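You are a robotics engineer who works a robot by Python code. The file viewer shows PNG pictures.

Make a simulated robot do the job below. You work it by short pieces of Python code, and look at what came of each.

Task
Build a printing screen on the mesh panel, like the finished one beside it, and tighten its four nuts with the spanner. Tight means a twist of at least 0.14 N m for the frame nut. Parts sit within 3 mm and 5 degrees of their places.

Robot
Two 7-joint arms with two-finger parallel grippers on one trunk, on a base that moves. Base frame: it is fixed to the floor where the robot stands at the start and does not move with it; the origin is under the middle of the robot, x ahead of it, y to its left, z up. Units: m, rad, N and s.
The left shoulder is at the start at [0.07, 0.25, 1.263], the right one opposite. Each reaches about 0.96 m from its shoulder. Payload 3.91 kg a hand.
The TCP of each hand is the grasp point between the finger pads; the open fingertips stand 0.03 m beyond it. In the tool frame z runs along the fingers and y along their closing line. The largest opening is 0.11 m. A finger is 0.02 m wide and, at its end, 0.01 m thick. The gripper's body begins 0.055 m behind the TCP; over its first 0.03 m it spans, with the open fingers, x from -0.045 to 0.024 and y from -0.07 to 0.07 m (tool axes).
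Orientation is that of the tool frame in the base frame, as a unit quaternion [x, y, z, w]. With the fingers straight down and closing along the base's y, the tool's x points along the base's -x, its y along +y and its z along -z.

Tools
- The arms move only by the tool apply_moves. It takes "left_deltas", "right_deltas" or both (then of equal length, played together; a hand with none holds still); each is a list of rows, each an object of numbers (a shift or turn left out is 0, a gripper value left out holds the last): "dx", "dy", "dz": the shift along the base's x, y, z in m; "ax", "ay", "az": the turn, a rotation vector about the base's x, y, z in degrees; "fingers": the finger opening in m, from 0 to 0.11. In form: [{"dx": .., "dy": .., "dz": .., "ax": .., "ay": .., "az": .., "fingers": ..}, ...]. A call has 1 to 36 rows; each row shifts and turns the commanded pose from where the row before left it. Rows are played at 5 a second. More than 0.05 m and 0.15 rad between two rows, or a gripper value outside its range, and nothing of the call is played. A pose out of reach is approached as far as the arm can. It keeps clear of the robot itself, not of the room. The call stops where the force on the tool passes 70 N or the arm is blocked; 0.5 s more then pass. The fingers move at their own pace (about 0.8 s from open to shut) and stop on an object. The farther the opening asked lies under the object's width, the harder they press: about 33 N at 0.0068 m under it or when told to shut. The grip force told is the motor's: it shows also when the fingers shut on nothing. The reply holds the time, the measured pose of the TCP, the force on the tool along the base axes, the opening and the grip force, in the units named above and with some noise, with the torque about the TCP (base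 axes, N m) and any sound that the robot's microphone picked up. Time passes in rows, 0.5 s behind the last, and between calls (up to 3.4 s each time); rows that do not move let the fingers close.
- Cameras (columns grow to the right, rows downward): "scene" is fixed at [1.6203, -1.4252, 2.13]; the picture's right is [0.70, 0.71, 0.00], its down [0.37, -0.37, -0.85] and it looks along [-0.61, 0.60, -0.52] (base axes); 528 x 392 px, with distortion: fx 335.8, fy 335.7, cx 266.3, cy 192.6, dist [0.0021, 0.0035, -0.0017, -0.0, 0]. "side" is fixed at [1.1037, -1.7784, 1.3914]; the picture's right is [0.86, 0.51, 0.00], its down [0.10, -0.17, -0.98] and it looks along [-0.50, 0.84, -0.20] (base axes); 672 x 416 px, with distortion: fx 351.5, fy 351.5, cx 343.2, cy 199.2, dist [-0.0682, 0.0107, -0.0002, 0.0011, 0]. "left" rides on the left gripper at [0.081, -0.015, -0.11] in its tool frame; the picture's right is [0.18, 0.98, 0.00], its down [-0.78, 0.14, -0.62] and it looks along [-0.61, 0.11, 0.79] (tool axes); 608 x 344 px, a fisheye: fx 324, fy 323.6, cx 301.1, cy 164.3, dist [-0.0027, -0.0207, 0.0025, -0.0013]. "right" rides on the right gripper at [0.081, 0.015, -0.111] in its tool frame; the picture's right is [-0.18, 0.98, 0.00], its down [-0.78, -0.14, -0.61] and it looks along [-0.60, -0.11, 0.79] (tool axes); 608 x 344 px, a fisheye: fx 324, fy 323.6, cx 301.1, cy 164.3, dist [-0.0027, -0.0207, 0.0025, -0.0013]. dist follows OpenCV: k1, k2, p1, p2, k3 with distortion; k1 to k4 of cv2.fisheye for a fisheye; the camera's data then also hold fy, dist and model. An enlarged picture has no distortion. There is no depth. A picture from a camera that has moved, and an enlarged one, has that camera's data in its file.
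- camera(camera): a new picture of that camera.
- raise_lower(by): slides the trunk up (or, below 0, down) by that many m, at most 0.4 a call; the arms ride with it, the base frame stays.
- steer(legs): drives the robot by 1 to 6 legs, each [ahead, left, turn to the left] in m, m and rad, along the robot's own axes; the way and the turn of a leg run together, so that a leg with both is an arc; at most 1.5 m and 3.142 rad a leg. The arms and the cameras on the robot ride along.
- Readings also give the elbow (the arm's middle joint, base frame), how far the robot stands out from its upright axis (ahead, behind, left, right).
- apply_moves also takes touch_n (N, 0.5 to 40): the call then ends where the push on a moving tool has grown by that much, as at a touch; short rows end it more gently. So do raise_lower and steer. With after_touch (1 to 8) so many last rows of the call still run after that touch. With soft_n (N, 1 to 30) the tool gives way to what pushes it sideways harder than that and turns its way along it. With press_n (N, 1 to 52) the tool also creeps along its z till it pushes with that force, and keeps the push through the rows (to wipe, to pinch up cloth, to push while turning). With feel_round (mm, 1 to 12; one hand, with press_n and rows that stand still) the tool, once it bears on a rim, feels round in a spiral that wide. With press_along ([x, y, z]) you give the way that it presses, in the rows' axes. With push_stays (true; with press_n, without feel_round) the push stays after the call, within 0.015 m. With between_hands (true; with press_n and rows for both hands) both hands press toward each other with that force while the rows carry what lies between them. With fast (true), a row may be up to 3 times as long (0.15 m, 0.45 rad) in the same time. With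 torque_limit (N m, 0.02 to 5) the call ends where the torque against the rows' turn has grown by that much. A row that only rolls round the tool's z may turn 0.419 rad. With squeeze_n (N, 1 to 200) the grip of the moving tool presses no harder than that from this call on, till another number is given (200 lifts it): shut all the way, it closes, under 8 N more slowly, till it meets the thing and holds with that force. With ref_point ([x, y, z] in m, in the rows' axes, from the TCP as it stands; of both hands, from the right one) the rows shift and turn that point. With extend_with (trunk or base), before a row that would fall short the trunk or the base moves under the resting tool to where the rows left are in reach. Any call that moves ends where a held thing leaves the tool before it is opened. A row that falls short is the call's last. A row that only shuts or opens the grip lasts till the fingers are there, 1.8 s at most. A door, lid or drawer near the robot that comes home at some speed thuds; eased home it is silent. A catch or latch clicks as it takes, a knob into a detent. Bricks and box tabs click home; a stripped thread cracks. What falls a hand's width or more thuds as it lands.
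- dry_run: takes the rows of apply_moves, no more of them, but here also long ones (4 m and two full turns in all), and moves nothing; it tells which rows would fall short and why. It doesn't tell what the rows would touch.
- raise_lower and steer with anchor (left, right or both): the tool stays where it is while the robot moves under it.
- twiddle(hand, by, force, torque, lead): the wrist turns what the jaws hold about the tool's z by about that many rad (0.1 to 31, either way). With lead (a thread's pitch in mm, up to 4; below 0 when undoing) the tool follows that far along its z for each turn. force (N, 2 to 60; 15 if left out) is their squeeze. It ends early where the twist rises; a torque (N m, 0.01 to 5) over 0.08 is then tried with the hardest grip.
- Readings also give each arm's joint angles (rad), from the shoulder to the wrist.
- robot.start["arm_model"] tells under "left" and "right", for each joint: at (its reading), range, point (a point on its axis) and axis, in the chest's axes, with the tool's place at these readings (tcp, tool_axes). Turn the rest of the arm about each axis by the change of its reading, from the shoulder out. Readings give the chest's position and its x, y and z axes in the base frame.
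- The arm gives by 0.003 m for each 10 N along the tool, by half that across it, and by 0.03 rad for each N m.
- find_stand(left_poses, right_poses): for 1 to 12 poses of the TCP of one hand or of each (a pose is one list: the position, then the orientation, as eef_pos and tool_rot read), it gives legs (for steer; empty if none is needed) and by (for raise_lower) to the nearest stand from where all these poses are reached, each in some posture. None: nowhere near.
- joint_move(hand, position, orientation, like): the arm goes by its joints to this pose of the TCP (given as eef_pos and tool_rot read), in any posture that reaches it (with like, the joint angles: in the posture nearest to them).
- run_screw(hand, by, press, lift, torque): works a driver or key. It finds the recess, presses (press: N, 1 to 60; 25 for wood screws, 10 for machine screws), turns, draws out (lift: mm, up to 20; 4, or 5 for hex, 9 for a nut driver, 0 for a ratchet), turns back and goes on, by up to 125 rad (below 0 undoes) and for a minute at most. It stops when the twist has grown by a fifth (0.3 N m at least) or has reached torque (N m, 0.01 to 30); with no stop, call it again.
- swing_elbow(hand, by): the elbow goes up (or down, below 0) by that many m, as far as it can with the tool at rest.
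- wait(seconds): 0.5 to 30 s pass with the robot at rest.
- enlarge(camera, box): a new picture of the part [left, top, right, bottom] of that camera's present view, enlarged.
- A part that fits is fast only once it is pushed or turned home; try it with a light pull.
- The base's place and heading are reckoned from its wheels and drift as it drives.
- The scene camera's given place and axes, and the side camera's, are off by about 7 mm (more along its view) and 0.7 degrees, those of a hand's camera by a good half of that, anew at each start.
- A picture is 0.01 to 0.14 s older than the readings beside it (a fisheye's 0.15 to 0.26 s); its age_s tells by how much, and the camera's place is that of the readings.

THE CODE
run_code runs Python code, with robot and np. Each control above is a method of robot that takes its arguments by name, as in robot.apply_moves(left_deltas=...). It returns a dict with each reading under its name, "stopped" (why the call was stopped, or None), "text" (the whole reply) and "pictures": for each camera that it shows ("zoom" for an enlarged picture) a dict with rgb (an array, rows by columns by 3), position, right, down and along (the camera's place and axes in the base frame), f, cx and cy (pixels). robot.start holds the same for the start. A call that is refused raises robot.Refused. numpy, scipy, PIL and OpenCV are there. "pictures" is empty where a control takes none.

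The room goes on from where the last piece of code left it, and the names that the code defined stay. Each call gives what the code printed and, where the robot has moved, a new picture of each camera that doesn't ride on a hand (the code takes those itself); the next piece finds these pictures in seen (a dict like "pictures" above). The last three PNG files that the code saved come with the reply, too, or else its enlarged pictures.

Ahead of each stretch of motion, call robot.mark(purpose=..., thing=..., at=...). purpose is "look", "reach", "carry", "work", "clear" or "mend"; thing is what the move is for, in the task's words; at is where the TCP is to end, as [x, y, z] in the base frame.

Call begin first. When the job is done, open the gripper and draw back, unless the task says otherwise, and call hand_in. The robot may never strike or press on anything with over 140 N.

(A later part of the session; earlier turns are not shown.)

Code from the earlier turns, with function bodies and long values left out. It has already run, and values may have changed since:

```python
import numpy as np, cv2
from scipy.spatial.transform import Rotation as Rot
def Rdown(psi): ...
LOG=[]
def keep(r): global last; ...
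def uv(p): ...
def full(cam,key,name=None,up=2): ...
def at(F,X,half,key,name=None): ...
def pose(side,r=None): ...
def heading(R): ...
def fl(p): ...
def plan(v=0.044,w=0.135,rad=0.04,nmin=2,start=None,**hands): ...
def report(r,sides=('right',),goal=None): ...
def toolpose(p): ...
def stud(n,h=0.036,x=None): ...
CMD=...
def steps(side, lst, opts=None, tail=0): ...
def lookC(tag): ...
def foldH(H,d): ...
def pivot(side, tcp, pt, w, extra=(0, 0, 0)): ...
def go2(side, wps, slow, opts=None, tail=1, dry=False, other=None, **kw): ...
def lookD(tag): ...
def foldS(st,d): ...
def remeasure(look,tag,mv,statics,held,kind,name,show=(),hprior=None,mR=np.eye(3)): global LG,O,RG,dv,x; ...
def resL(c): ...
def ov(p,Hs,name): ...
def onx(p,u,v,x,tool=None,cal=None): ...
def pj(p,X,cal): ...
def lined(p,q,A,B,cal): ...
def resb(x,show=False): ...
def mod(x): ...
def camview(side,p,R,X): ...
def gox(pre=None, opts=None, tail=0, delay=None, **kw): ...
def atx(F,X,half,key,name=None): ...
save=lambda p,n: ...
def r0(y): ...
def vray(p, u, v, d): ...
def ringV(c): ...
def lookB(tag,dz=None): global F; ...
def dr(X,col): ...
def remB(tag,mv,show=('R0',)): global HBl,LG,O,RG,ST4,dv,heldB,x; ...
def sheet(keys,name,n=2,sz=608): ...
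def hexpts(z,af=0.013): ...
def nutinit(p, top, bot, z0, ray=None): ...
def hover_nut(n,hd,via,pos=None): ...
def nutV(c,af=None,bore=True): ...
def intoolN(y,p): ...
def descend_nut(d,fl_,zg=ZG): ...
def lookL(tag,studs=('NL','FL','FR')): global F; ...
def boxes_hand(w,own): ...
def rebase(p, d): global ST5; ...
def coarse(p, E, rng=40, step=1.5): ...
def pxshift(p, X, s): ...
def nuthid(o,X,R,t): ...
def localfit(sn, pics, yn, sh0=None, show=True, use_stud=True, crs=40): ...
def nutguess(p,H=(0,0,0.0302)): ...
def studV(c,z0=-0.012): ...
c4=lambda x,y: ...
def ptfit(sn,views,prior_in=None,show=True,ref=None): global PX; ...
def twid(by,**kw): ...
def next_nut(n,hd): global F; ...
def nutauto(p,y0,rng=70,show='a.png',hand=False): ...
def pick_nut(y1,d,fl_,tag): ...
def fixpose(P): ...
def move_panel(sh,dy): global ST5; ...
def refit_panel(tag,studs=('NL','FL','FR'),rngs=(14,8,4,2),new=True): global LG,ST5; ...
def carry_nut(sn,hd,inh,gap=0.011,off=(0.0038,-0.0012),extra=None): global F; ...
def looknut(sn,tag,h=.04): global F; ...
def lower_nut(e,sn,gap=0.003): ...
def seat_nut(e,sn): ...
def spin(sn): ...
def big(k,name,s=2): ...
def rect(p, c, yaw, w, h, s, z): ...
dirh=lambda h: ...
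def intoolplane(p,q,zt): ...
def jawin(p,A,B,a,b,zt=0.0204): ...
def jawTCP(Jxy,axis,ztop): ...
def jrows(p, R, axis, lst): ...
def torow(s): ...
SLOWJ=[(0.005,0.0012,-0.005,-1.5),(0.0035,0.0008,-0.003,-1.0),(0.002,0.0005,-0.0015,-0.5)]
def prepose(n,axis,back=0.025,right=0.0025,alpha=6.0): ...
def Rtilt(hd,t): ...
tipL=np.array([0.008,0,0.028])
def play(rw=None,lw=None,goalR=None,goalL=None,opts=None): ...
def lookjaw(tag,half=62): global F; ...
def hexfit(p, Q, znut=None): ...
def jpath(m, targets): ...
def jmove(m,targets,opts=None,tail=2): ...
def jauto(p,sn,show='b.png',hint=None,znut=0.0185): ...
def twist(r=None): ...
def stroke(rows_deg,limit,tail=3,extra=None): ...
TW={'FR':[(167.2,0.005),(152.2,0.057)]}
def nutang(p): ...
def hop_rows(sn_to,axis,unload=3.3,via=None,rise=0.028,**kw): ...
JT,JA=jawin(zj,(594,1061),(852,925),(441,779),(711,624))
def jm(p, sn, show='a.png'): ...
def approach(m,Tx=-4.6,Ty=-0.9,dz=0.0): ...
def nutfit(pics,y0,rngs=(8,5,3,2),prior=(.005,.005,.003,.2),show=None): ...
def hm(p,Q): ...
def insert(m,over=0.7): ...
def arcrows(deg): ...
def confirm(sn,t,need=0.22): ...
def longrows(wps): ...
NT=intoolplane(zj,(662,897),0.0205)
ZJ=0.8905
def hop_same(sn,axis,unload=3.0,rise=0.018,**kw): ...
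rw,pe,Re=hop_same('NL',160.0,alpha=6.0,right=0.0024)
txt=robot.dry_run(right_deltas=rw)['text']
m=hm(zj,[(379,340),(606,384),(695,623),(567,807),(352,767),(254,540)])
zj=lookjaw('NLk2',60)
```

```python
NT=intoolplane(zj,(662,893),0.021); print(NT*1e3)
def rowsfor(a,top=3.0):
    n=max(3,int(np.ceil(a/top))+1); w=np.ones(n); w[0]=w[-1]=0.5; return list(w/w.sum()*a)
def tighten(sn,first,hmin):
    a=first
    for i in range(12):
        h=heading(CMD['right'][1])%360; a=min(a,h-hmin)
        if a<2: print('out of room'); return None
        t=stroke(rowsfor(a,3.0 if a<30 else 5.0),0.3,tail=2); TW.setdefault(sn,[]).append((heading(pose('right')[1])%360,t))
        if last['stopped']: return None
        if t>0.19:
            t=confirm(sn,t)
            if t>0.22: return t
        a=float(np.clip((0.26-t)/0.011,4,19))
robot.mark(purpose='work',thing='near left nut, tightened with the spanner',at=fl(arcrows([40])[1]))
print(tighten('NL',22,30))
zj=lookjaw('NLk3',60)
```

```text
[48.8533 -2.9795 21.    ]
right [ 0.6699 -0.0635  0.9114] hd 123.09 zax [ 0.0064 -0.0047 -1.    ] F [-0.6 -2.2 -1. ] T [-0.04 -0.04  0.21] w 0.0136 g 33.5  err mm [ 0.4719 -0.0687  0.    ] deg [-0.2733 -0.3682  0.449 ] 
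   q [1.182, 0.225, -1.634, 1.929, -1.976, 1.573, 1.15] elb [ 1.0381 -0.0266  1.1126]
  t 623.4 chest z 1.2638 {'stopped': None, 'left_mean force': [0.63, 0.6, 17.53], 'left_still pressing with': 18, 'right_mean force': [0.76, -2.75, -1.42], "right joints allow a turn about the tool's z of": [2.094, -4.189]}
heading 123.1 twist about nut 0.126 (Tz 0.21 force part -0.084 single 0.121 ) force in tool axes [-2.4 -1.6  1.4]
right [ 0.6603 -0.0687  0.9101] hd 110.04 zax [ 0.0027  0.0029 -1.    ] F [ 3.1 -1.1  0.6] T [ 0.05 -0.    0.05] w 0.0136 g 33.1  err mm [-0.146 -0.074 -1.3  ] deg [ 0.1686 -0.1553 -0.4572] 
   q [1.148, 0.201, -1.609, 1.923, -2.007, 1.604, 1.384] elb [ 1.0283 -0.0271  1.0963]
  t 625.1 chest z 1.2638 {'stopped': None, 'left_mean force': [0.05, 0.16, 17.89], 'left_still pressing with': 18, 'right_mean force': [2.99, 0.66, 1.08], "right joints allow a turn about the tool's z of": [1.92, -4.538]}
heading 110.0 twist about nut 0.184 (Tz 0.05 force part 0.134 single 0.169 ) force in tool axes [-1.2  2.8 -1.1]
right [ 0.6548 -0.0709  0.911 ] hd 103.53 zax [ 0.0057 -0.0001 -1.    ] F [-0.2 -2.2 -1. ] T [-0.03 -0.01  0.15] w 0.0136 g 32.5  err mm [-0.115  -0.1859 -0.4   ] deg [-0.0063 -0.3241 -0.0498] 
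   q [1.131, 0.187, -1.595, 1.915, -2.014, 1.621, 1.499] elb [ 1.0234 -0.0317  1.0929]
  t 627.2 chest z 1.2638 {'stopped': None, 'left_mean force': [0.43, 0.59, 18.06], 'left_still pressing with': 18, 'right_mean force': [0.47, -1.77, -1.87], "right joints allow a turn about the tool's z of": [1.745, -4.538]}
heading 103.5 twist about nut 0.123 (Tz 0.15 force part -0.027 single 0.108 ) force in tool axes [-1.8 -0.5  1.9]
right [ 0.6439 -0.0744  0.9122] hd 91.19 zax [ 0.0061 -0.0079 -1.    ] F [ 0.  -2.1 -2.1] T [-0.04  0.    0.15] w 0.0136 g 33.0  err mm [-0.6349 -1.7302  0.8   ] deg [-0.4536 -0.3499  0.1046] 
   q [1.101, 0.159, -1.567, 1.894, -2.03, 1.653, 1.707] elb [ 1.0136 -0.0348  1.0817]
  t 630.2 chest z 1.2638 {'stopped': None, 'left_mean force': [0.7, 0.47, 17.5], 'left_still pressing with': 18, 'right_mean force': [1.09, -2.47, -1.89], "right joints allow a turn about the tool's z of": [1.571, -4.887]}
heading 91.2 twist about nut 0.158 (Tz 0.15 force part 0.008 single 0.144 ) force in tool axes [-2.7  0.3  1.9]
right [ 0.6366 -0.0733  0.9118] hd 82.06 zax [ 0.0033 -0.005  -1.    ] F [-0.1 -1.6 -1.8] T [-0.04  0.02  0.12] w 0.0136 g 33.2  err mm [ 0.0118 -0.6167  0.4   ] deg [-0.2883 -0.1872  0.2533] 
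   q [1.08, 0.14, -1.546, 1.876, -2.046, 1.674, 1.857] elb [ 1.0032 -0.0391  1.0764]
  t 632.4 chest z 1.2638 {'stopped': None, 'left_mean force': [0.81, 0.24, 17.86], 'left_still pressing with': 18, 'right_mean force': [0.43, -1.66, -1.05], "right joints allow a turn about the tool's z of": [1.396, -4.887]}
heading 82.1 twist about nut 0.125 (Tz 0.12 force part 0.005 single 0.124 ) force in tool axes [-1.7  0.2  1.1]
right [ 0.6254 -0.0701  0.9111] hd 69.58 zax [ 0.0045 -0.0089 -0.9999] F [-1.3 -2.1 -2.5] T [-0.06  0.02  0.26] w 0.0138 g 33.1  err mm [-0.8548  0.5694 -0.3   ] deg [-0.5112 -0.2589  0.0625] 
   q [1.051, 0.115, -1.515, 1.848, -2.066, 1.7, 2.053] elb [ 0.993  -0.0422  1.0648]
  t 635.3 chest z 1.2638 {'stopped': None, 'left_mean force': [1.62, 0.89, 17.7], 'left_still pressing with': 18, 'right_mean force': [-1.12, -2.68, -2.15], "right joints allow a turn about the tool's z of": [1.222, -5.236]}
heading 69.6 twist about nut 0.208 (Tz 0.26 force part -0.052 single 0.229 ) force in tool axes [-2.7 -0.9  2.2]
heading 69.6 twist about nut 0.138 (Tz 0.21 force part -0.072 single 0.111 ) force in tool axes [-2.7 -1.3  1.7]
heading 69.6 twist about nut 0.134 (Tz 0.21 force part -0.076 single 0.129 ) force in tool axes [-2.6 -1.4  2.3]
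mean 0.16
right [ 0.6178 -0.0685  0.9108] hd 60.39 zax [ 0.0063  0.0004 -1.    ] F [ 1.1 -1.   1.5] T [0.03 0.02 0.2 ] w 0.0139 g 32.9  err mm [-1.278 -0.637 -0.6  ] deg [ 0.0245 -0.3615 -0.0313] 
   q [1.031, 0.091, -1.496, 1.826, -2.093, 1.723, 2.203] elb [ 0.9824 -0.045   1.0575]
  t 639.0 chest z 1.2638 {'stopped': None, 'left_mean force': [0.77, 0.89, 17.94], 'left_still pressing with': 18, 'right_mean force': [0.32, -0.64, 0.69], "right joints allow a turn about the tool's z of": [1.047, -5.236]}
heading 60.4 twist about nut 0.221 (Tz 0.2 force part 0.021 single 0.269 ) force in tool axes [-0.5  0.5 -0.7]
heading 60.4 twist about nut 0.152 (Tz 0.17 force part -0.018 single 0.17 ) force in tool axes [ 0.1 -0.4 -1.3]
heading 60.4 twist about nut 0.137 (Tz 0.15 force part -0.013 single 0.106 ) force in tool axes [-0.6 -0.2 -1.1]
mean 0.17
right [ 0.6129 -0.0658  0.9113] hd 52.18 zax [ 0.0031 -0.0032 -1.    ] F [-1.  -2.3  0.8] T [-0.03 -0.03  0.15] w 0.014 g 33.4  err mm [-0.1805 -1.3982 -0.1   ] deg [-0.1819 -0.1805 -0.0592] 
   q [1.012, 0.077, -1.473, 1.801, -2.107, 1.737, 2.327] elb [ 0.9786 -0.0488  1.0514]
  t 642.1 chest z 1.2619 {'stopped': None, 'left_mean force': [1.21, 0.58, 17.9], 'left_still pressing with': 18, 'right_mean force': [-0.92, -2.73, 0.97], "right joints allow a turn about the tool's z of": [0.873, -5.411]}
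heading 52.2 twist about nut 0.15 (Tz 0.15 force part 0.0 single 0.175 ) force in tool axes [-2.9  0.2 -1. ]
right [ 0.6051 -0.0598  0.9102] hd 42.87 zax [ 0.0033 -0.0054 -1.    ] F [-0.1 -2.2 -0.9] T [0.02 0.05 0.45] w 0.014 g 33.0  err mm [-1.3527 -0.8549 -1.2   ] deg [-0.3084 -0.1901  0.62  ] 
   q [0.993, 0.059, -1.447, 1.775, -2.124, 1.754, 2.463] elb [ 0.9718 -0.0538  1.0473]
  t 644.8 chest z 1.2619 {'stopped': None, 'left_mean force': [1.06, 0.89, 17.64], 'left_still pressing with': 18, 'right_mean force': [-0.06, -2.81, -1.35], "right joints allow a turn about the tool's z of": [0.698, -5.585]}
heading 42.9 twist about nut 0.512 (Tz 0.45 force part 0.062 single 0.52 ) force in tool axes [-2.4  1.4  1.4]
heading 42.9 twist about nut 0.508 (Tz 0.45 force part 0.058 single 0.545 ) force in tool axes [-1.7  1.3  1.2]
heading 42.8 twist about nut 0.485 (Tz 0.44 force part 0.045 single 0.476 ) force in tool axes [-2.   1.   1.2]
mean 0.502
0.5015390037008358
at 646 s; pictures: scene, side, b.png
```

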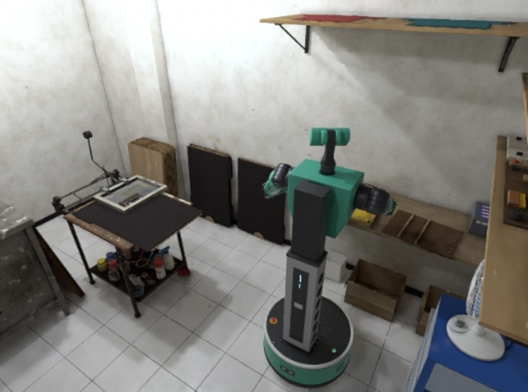

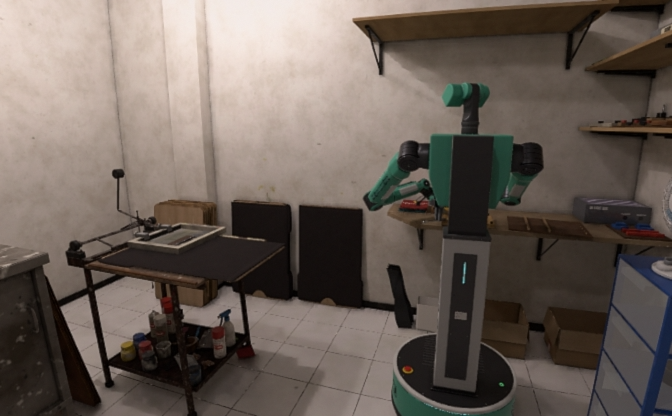

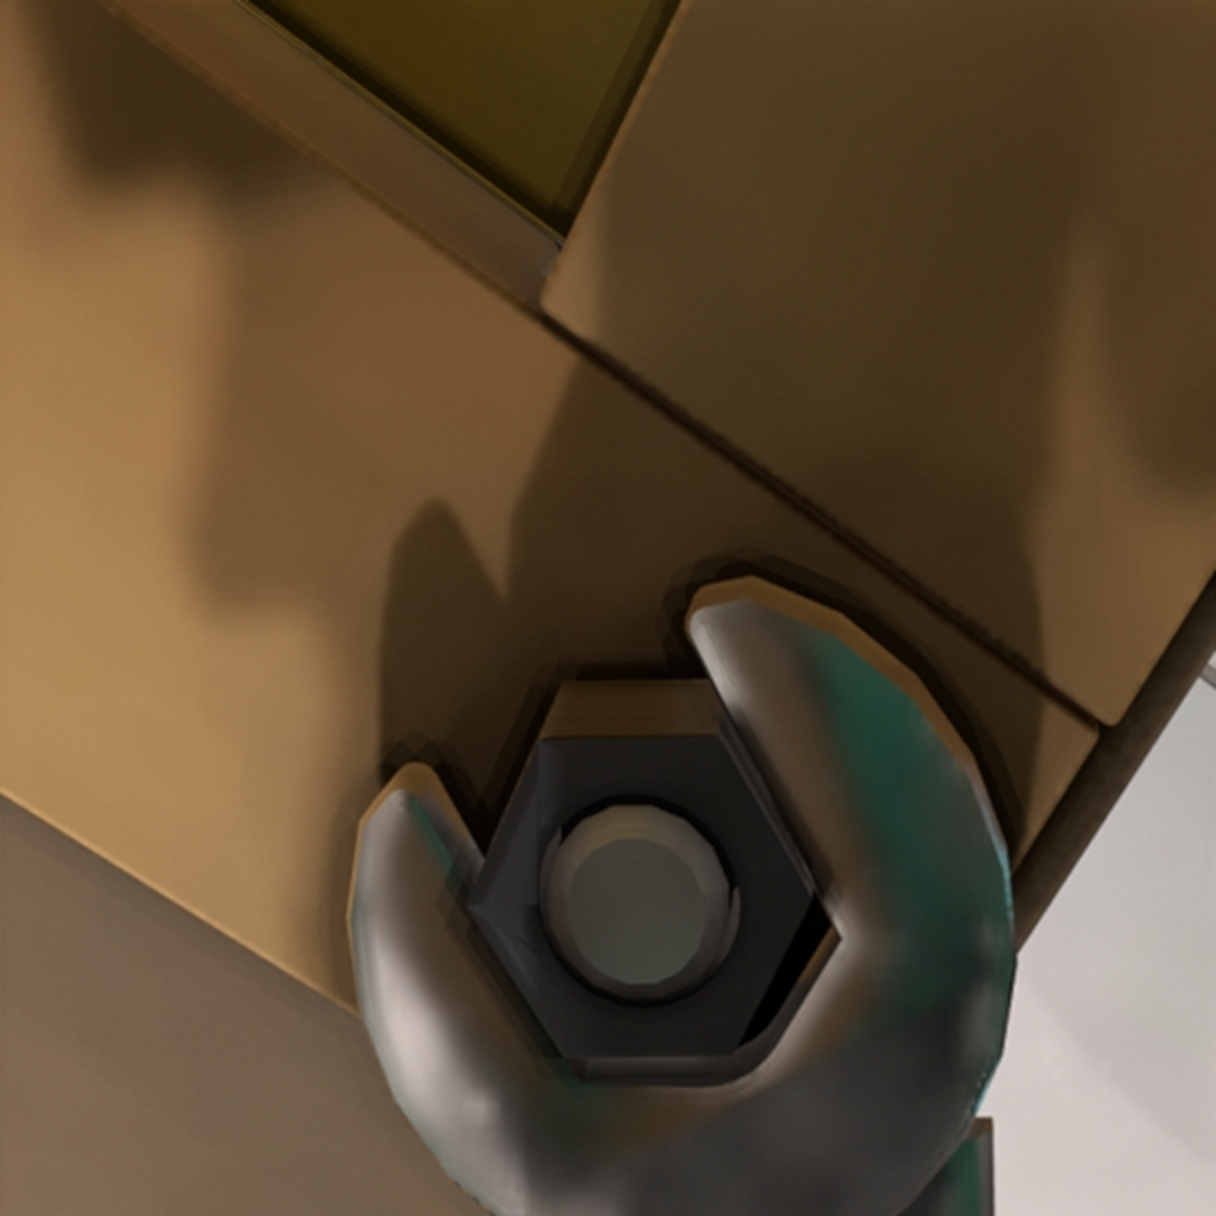

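```python
print([w for L_ in LOG[-60:] for w in ('crack','thud','click','sound') if w in L_['text'].lower()])
F=full('left','FLpre'); zl=at(F,stud('FL',.03),30,'FLpre_z'); t_,R_=toolpose(zl)
y,d,fl_=nutauto(zl,np.r_[stud('FL')[:2],0.8766,np.radians(20)],rng=110,show='a.png'); print('FL corners at',(np.degrees(y[3])+30)%60)
from scipy.spatial import cKDTree
def boxpts(lo,hi,s=0.008):
    g=[np.linspace(a,b,max(2,int((b-a)/s)+1)) for a,b in zip(lo,hi)]; P=np.stack(np.meshgrid(*g,indexing='ij'),-1).reshape(-1,3)
    return P[((P==lo)|(P==hi)).any(1)]
def handpts(side):
    y0=0.015 if side=='right' else -0.015
    B=[((-.011,-.022,-.055),(.011,.022,.029)),((-.045,-.073,-.125),(.028,.073,-.055)),((.062,y0-.018,-.135),(.1,y0+.018,-.092)),((-.045,-.045,-.3),(.045,.045,-.125))]
    if side=='right': B.append(((-.113,-.014,.018),(.058,.014,.028)))
    return np.vstack([boxpts(np.array(a),np.array(b)) for a,b in B])
HP={s:handpts(s) for s in ('left','right')}
def traj(rows,p,R):
    out=[]
    for r_ in rows:
        p=p+uv(np.array([r_.get(k,0) for k in ('dx','dy','dz')])); R=Rot.from_rotvec(np.radians(uv(np.array([r_.get(k,0) for k in ('ax','ay','az')])))).as_matrix()@R; out.append((p,R))
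    return out
def gap(a,b): return cKDTree(HP['right']@a[1].T+a[0]).query(HP['left']@b[1].T+b[0])[0].min()
RL2=Rtilt(222,38); cL2=np.r_[stud('NL')[:2]+[0.062,0],0.8766]; pL2=cL2-RL2@tipL
def via(h0,h1,zt): return [(np.array([0.72,-0.075,zt+0.004]),Rdown(h0+(h1-h0)*0.35)),(np.array([0.805,0.02,zt+0.004]),Rdown(h0+(h1-h0)*0.62)),(np.array([0.795,0.11,zt]),Rdown(h0+(h1-h0)*0.85))]
CMD['left']=pose('left')
p,R=CMD['right']; off,p1,R1=jrows(p,R,heading(R)+JA+4,[(0,0,0,2.2),(-0.0003,0,0.0003,2.0),(-0.0015,0,0.002,0),(-0.002,0,0.004,0),(-0.002,0,0.007,0)])
AX=170.0; pp,Rp=prepose(stud('FL'),AX,alpha=6.0,right=0.0024); h0=heading(R1); h1=heading(Rp)%360; zt=ZJ+JT[2]+0.028
st=dict(CMD); st['right']=(p1,R1)
rows,goal=plan(start=st,v=0.032,right=[(np.r_[p1[:2]+[0.025,-0.005],zt],Rdown(h0+(h1-h0)*0.08))]+via(h0,h1,zt)+[(pp+[0.025,-0.006,0.012],Rp),(pp,Rp)]); sl,pe,Re=jrows(pp,Rp,AX,SLOWJ)
rw=[torow(s) for s in off]+rows['right_deltas']+[torow(s) for s in sl]+[{},{}]
pl,Rl=CMD['left']; st['left']=(pl+[0,0,0.009],Rl)
lrows,lgoal=plan(start=st,v=0.03,left=[(pl+[-0.012,-0.012,0.04],Rtilt(189,42)),(np.array([0.625,0.0,0.95]),Rtilt(208,40)),(pL2+[-0.012,-0.004,0.035],RL2),(pL2+[0,0,0.011],RL2)])
for delay in (8,10,12,14):
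    lw=[{}]*delay+[{'dz':0.003},{'dz':0.006}]+lrows['left_deltas']; n=max(len(lw),len(rw)); A_=traj(rw+[{}]*(n-len(rw)),*CMD['right']); B_=traj(lw+[{}]*(n-len(lw)),pl,Rl)
    print(delay,len(rw),len(lw),[int(gap(a,b)*1e3) for a,b in zip(A_,B_)])
print([(a,int(gap(jawTCP(stud('FL'),a,ZJ),(pL2,RL2))*1e3)) for a in range(170,20,-15)])
```

```text
[]
fit [0.6395 0.167  0.8788 0.1898] n [63] med 0.211
nut bottom in tool mm [ 4.92 43.67 32.81]  work offset [ 13.46  45.59 -27.36] flats off deg -24.89
FL corners at 40.876614112579496
8 29 20 [31, 33, 34, 36, 38, 40, 46, 55, 64, 74, 80, 79, 56, 48, 67, 81, 82, 83, 84, 86, 84, 79, 74, 73, 70, 69, 68, 68, 68]
10 29 22 [31, 33, 34, 36, 38, 40, 46, 55, 64, 74, 82, 87, 84, 83, 78, 84, 93, 97, 99, 96, 86, 79, 74, 73, 70, 69, 68, 68, 68]
12 29 24 [31, 33, 34, 36, 38, 40, 46, 55, 64, 74, 82, 88, 87, 86, 92, 98, 96, 97, 99, 101, 99, 89, 76, 73, 70, 69, 68, 68, 68]
14 29 26 [31, 33, 34, 36, 38, 40, 46, 55, 64, 74, 82, 88, 87, 88, 93, 97, 98, 99, 99, 94, 91, 89, 83, 80, 72, 69, 68, 68, 68]
[(170, 55), (155, 34), (140, 27), (125, 13), (110, 22), (95, 43), (80, 33), (65, 24), (50, 44), (35, 60)]
at 646 s; pictures: a.png
```

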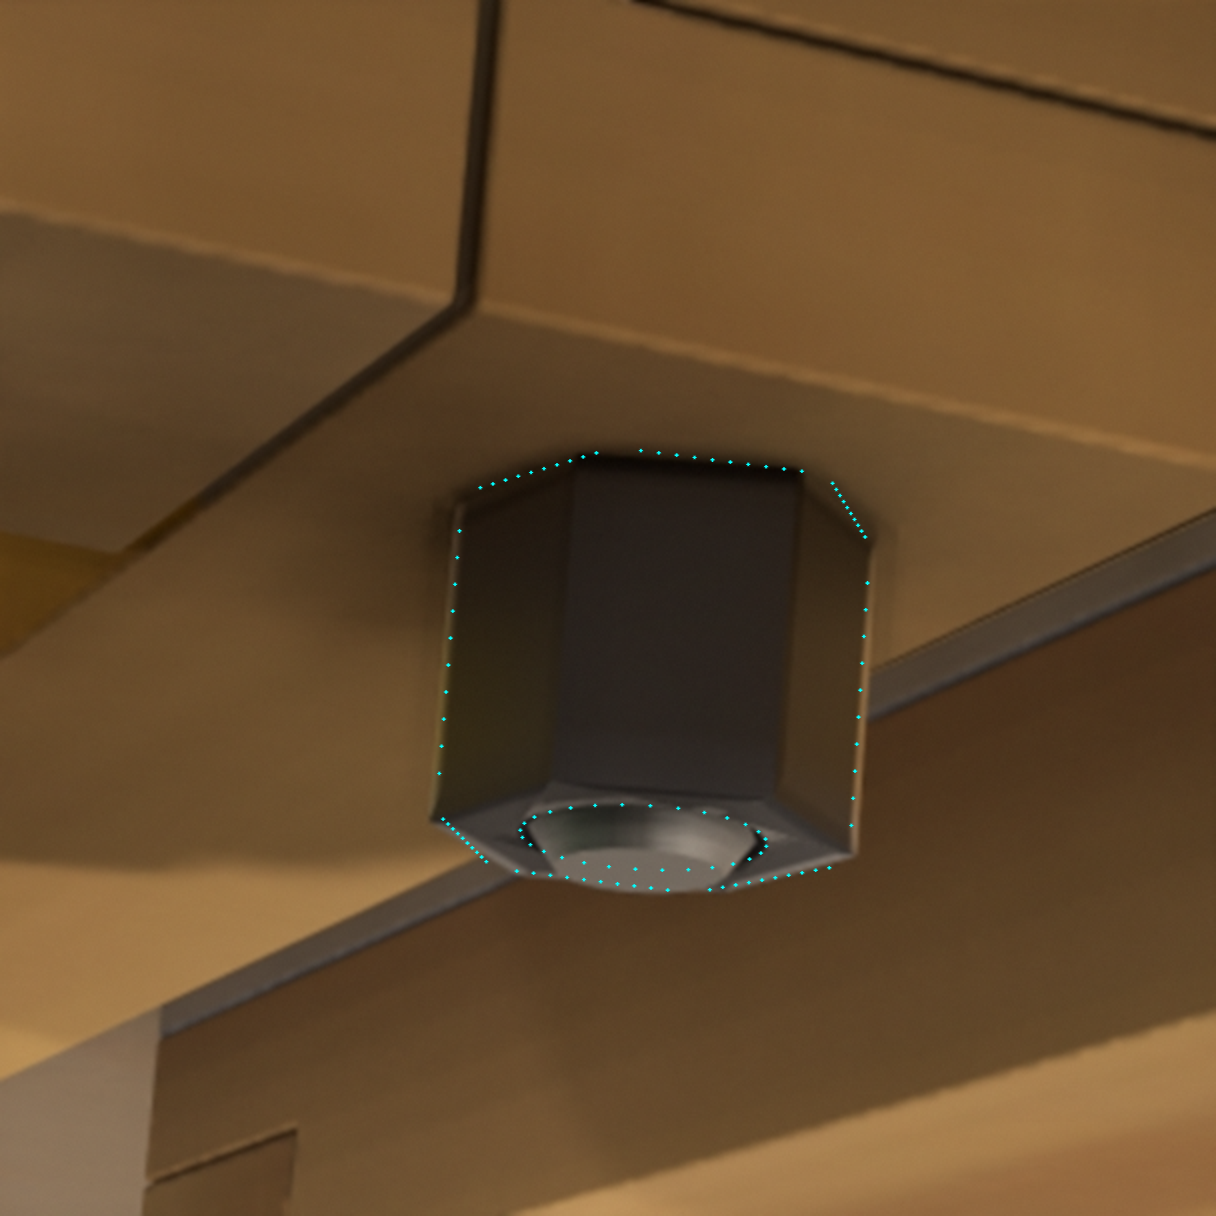

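```python
cL2=np.r_[stud('NL')[:2]+[0.08,-0.003],0.8766]; pL2=cL2-RL2@tipL
lrows,lgoal=plan(start=st,v=0.03,left=[(pl+[-0.012,-0.012,0.04],Rtilt(189,42)),(np.array([0.635,0.005,0.952]),Rtilt(208,40)),(pL2+[-0.012,-0.002,0.035],RL2),(pL2+[0,0,0.012],RL2)])
lw=[{}]*13+[{'dz':0.003},{'dz':0.006}]+lrows['left_deltas']; n=max(len(lw),len(rw)); lw+=[{}]*(n-len(lw)); rw+=[{}]*(n-len(rw))
A_=traj(rw,*CMD['right']); B_=traj(lw,pl,Rl); print(n,[int(gap(a,b)*1e3) for a,b in zip(A_,B_)])
print([(a,int(gap(jawTCP(stud('FL'),a,ZJ),(pL2,RL2))*1e3)) for a in range(170,20,-10)])
print(robot.dry_run(right_deltas=rw,left_deltas=lw)['text'])
print('lowest left finger point over the way',[round(float((HP['left']@b[1].T+b[0])[:,2].min()),3) for b in B_[13:]])
```

```text
29 [31, 33, 34, 36, 38, 40, 46, 55, 64, 74, 82, 88, 87, 87, 92, 97, 101, 99, 93, 90, 85, 84, 71, 73, 69, 66, 64, 64, 64]
[(170, 50), (160, 35), (150, 30), (140, 27), (130, 22), (120, 24), (110, 36), (100, 43), (90, 40), (80, 29), (70, 30), (60, 44), (50, 57), (40, 66), (30, 70)]
every row is in reach
lowest left finger point over the way [0.88, 0.886, 0.891, 0.905, 0.917, 0.919, 0.921, 0.921, 0.918, 0.913, 0.904, 0.891, 0.886, 0.886, 0.886, 0.886]
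at 646 s; pictures: scene, side
```

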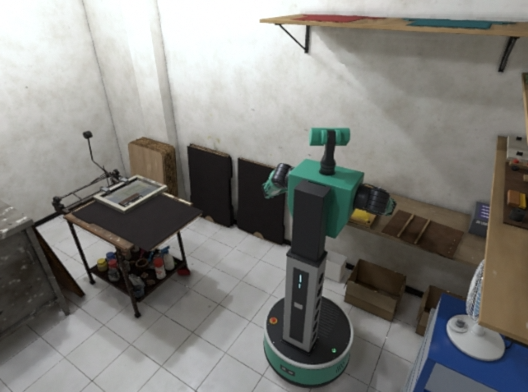

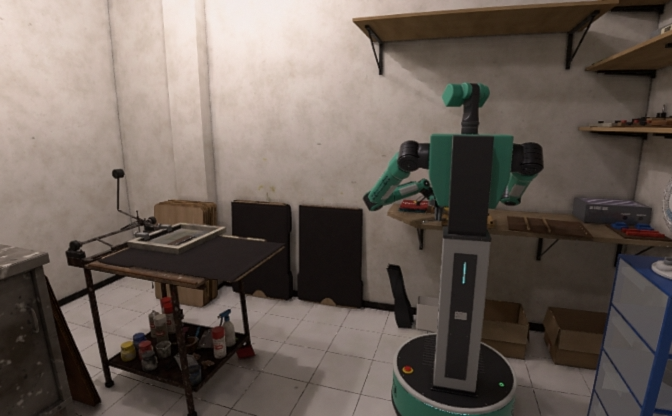

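```python
robot.mark(purpose='carry',thing='spanner, to the far left nut',at=fl(pe))
play(rw,lw,(pe,Re),lgoal['left'])
full('left','FLj0_l','a.png'); zj=lookjaw('FLj00',62)
```

```text
right [0.7132 0.1486 0.91  ] hd 160.3 zax [ 0.0006  0.0019 -1.    ] F [ 0.7  0.1 -1.2] T [ 0.01  0.02 -0.02] w 0.0137 g 33.4  err mm [ 1.3587 -1.1649 -0.9   ] deg [ 0.1092 -0.035   0.014 ] 
   q [1.306, 0.243, -1.609, 1.396, -1.813, 1.424, -0.038] elb [ 1.0444 -0.0118  1.1583]
left [ 0.7125 -0.0366  0.908 ] hd -137.95 zax [ 0.4544  0.3932 -0.7993] F [-0.1 -0.2  0.5] T [-0.01  0.02  0.03] w 0.0 g 25.8  err mm [ 0.9822 -1.9026 -7.5896] deg [-1.1384  0.4178 -0.3793] 
   q [0.382, 0.461, -0.974, 2.22, 0.421, -1.365, 0.335] elb [ 0.3048 -0.2526  0.929 ]
  t 652.3 chest z 1.2639 {'stopped': None, 'left_mean force': [-0.13, 0.26, 0.11], 'right_mean force': [-0.04, -0.12, -0.8], "left joints allow a turn about the tool's z of": [5.061, -2.094], "right joints allow a turn about the tool's z of": [3.142, -2.967]}
at 652 s; pictures: scene, side, a.png, b.png
```

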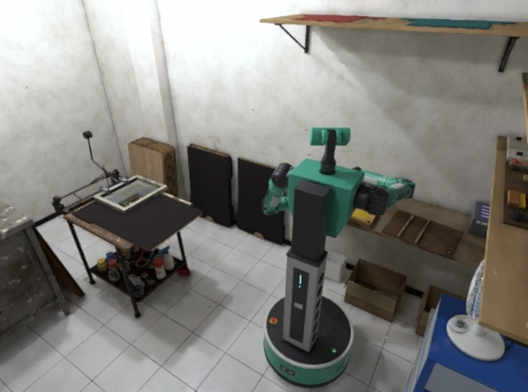

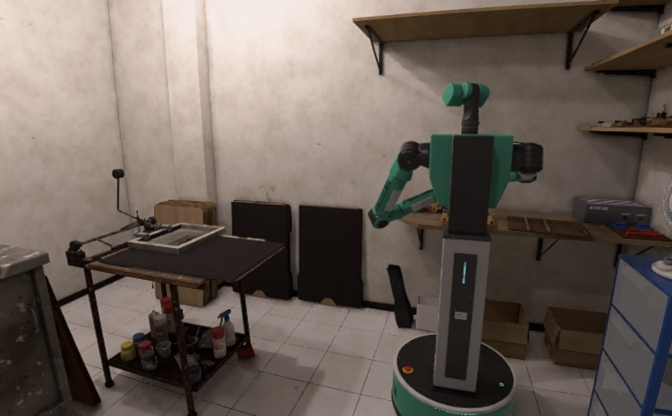

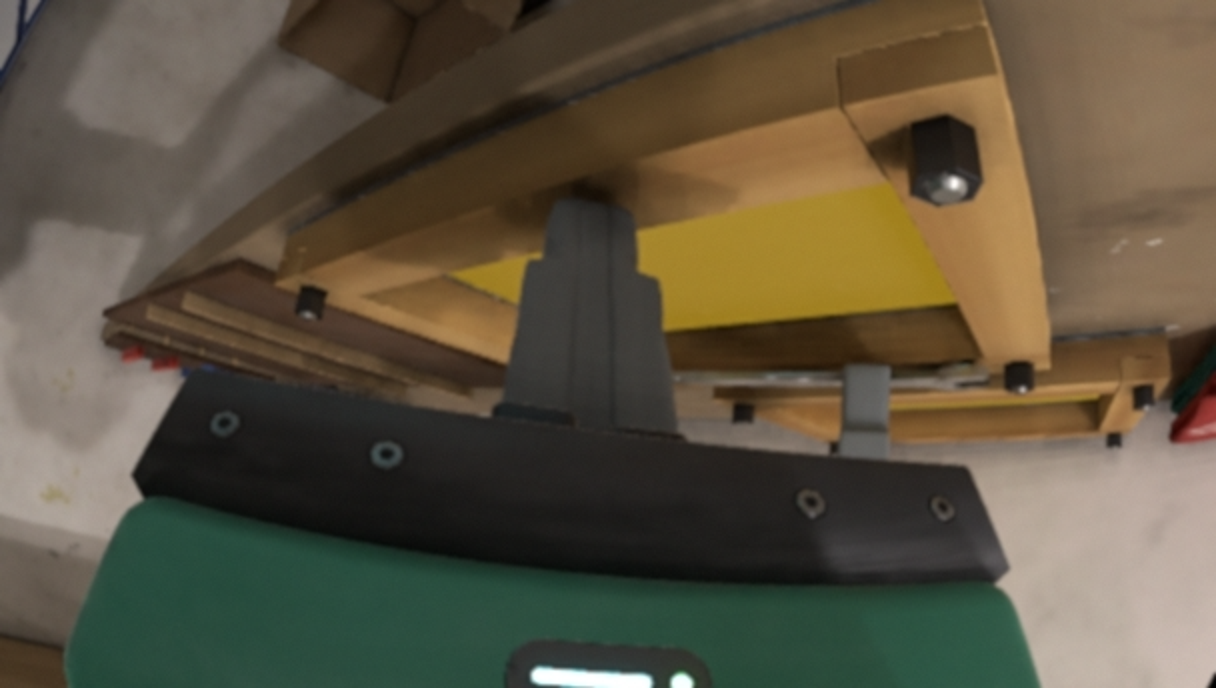

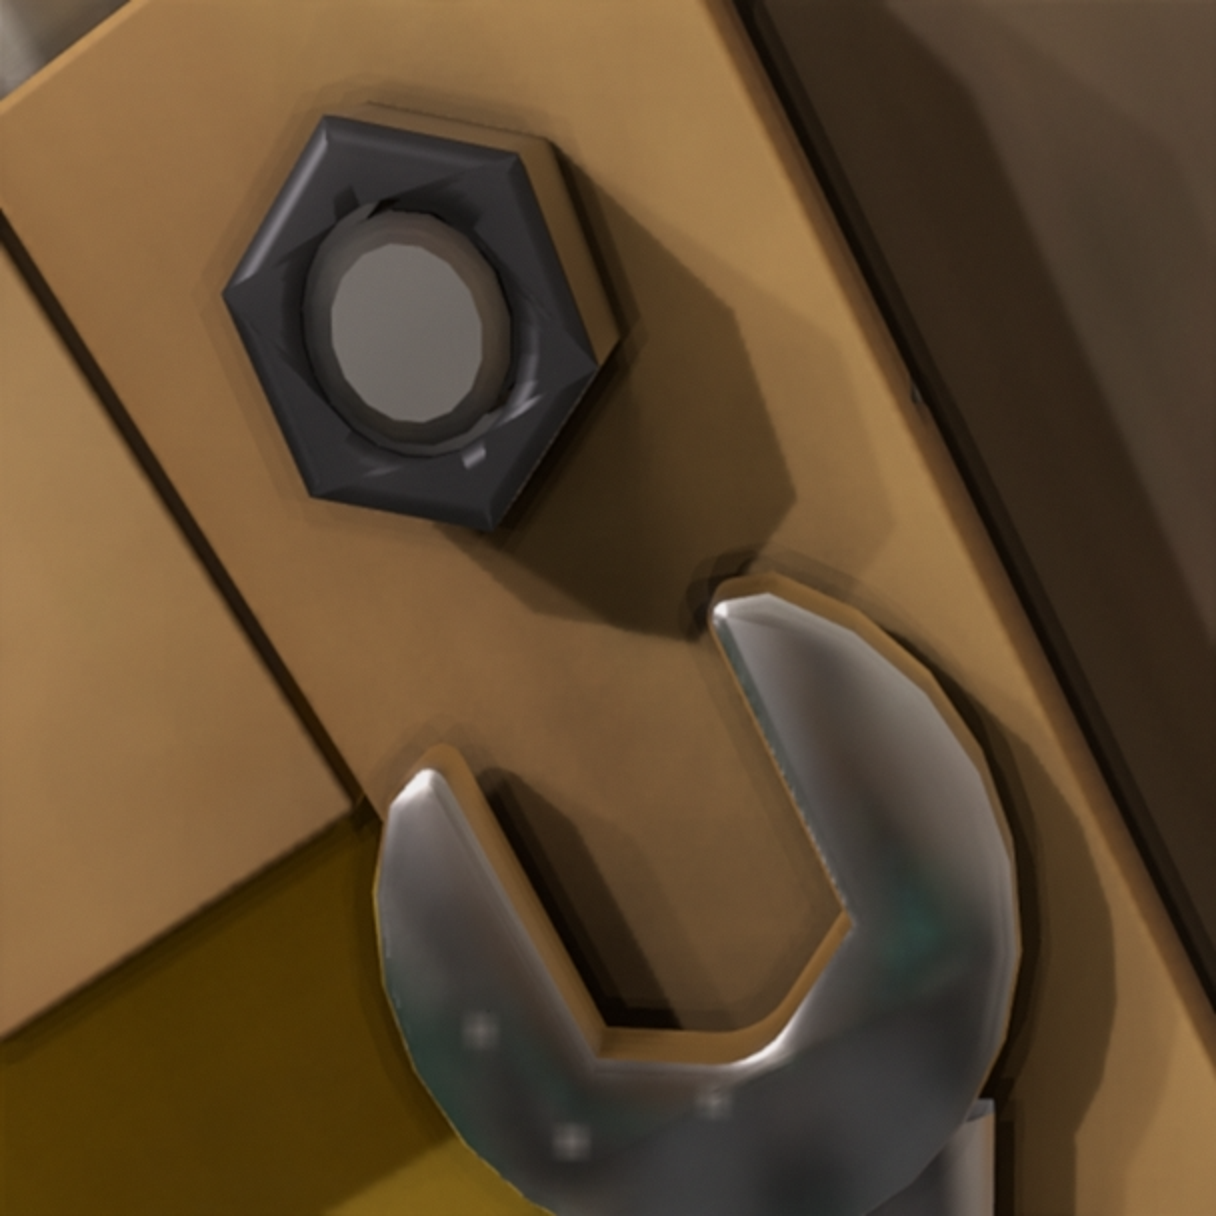

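```python
robot.mark(purpose='work',thing='printing screen, held down',at=fl(pL2))
r=keep(robot.apply_moves(left_deltas=[{}]*7,press_n=18,press_along=[0,0,-1],push_stays=True)); CMD['left']=pose('left'); report(r,('left',))
zj=lookjaw('FLj0',62); F=full('left','FLj0_l'); at(F,stud('FL',.03)+[0.03,-0.005,0],45,'FLj0_lz','c.png')
```

```text
left [ 0.7113 -0.0372  0.9061] hd -138.09 zax [ 0.4641  0.4037 -0.7885] F [-0.  -0.1 18.3] T [ 0.11 -0.13  0.02] w 0.0 g 25.5  
   q [0.375, 0.466, -0.974, 2.217, 0.412, -1.342, 0.33] elb [ 0.3074 -0.2544  0.9295]
  t 653.9 chest z 1.2635 {'stopped': None, 'left_mean force': [-0.26, 0.28, 16.13], 'left_still pressing with': 18, 'right_mean force': [-0.15, 0.29, -0.81], "left joints allow a turn about the tool's z of": [5.061, -2.269]}
at 654 s; pictures: scene, side, b.png, c.png
```

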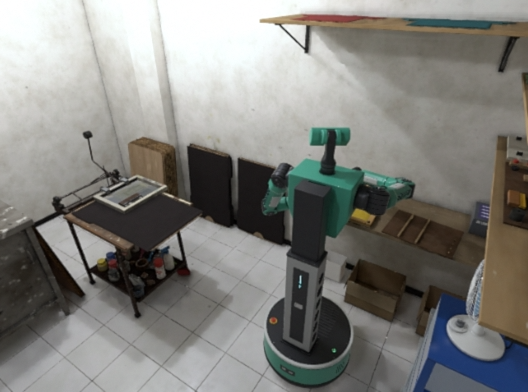

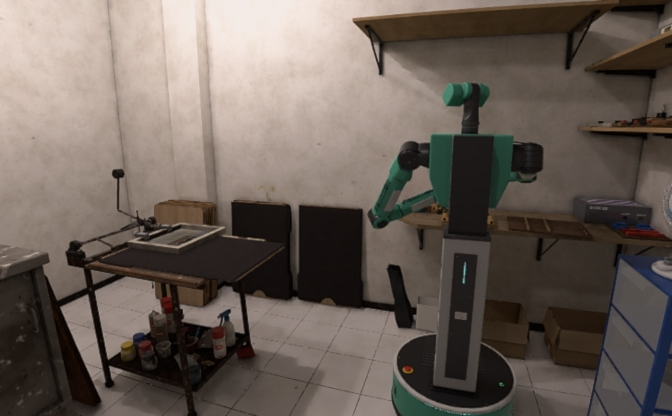

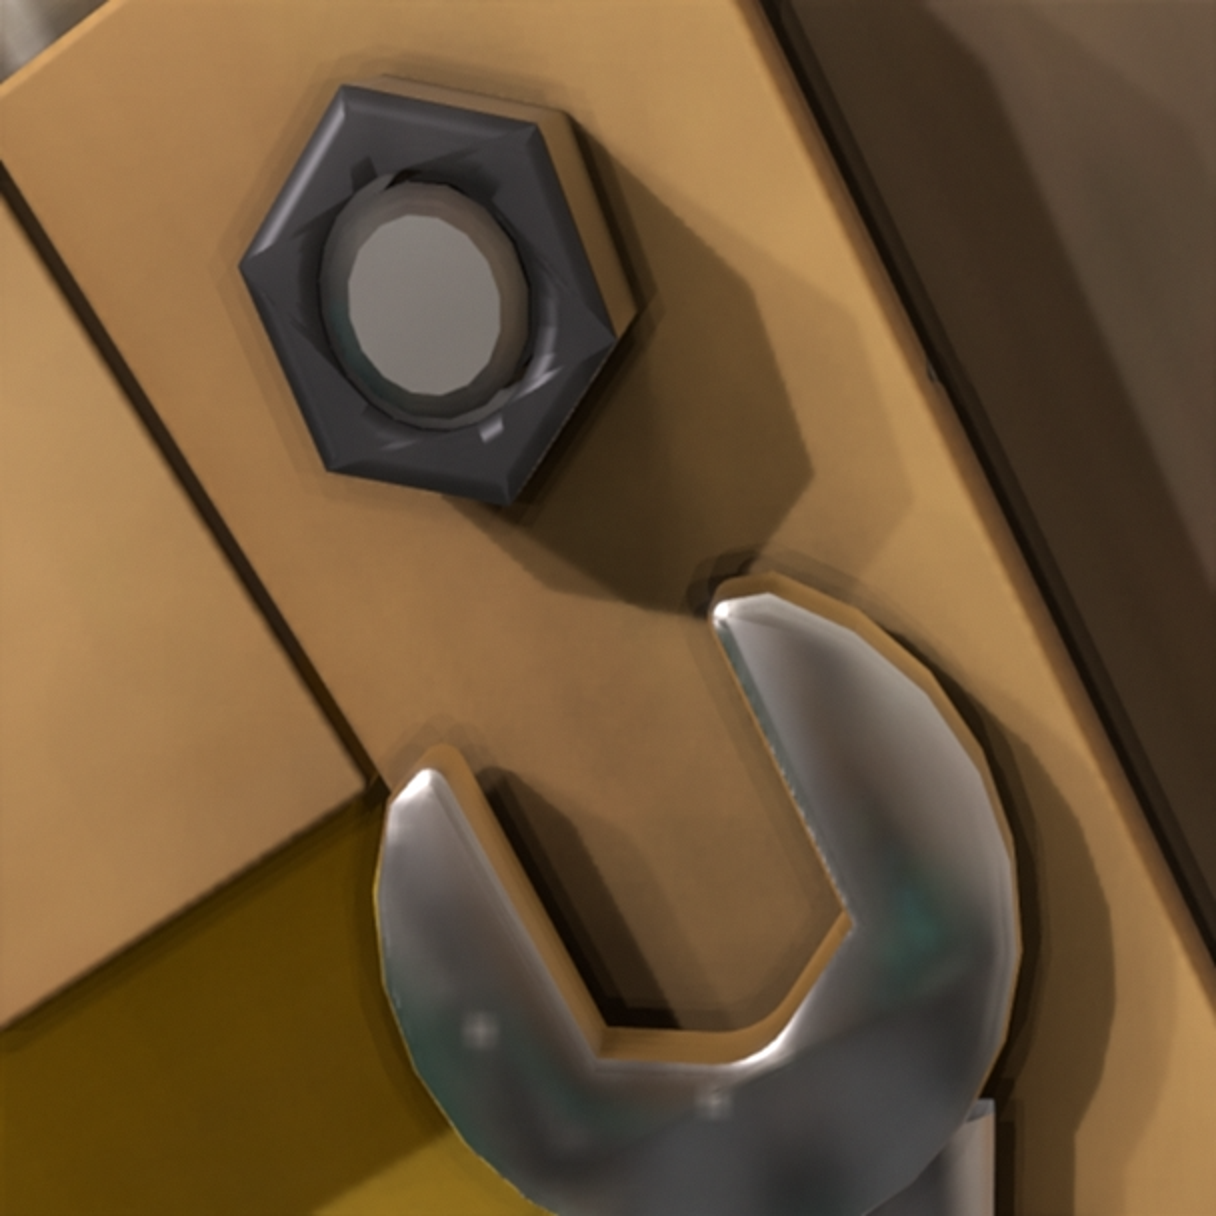

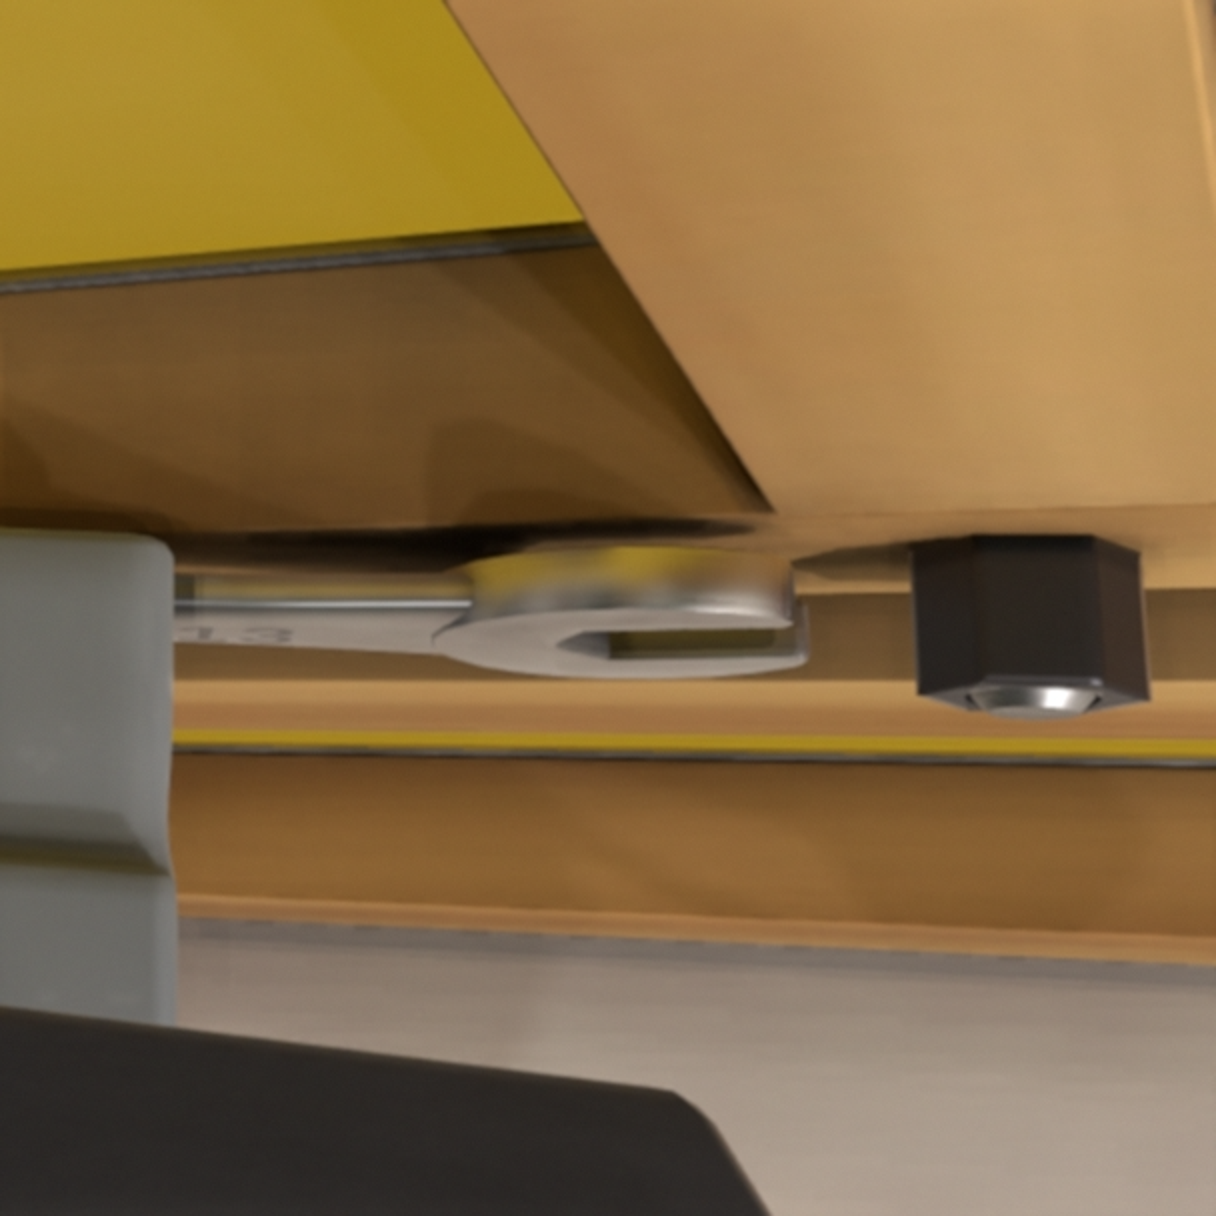

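```python
JT,JA=jawin(zj,(594,1059),(852,922),(441,776),(712,621))
m=hm(zj,[(341,85),(537,125),(617,341),(510,505),(327,470),(239,266)])
robot.mark(purpose='carry',thing='spanner, onto the far left nut',at=fl(jawTCP(stud('FL'),170,ZJ+0.001)[0]))
approach(m,Tx=-4.8,Ty=-0.9,dz=1.8)
zj=lookjaw('FLj1',50); F=full('left','FLj1_l'); at(F,stud('FL',.03)+[0.03,-0.005,0],45,'FLj1_lz','c.png')
```

```text
width 13.39315242086351 13.470739375132446 len 13.385653281936435 13.380511919229722 J [47.6453 -2.2612 20.4   ] angle 15.598237056036174
free fit: tool mm [71.83 -7.06 20.69] rms px 0.4  FK says z 21.3
{'J': array([-24.65,  -0.43]), 'T': array([-14.89,   0.49]), 'alpha': np.float64(5.36), 'axis': np.float64(170.53), 'dz': np.float64(0.29)}
right [0.7022 0.1524 0.9122] hd 160.3 zax [ 0.0006  0.0019 -1.    ] F [ 0.4  0.1 -0.3] T [-0.01  0.05 -0.01] w 0.0137 g 33.3  err mm [-0.0446 -1.2503 -0.5   ] deg [ 0.1092 -0.035   0.014 ] 
   q [1.309, 0.216, -1.606, 1.363, -1.81, 1.428, -0.047] elb [ 1.0336 -0.0103  1.1604]
  t 655.3 chest z 1.2635 {'stopped': None, 'left_mean force': [0.09, -0.64, 17.34], 'left_still pressing with': 18, 'right_mean force': [0.01, -0.07, -0.92], "right joints allow a turn about the tool's z of": [3.142, -2.967]}
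at 655 s; pictures: scene, side, b.png, c.png
```

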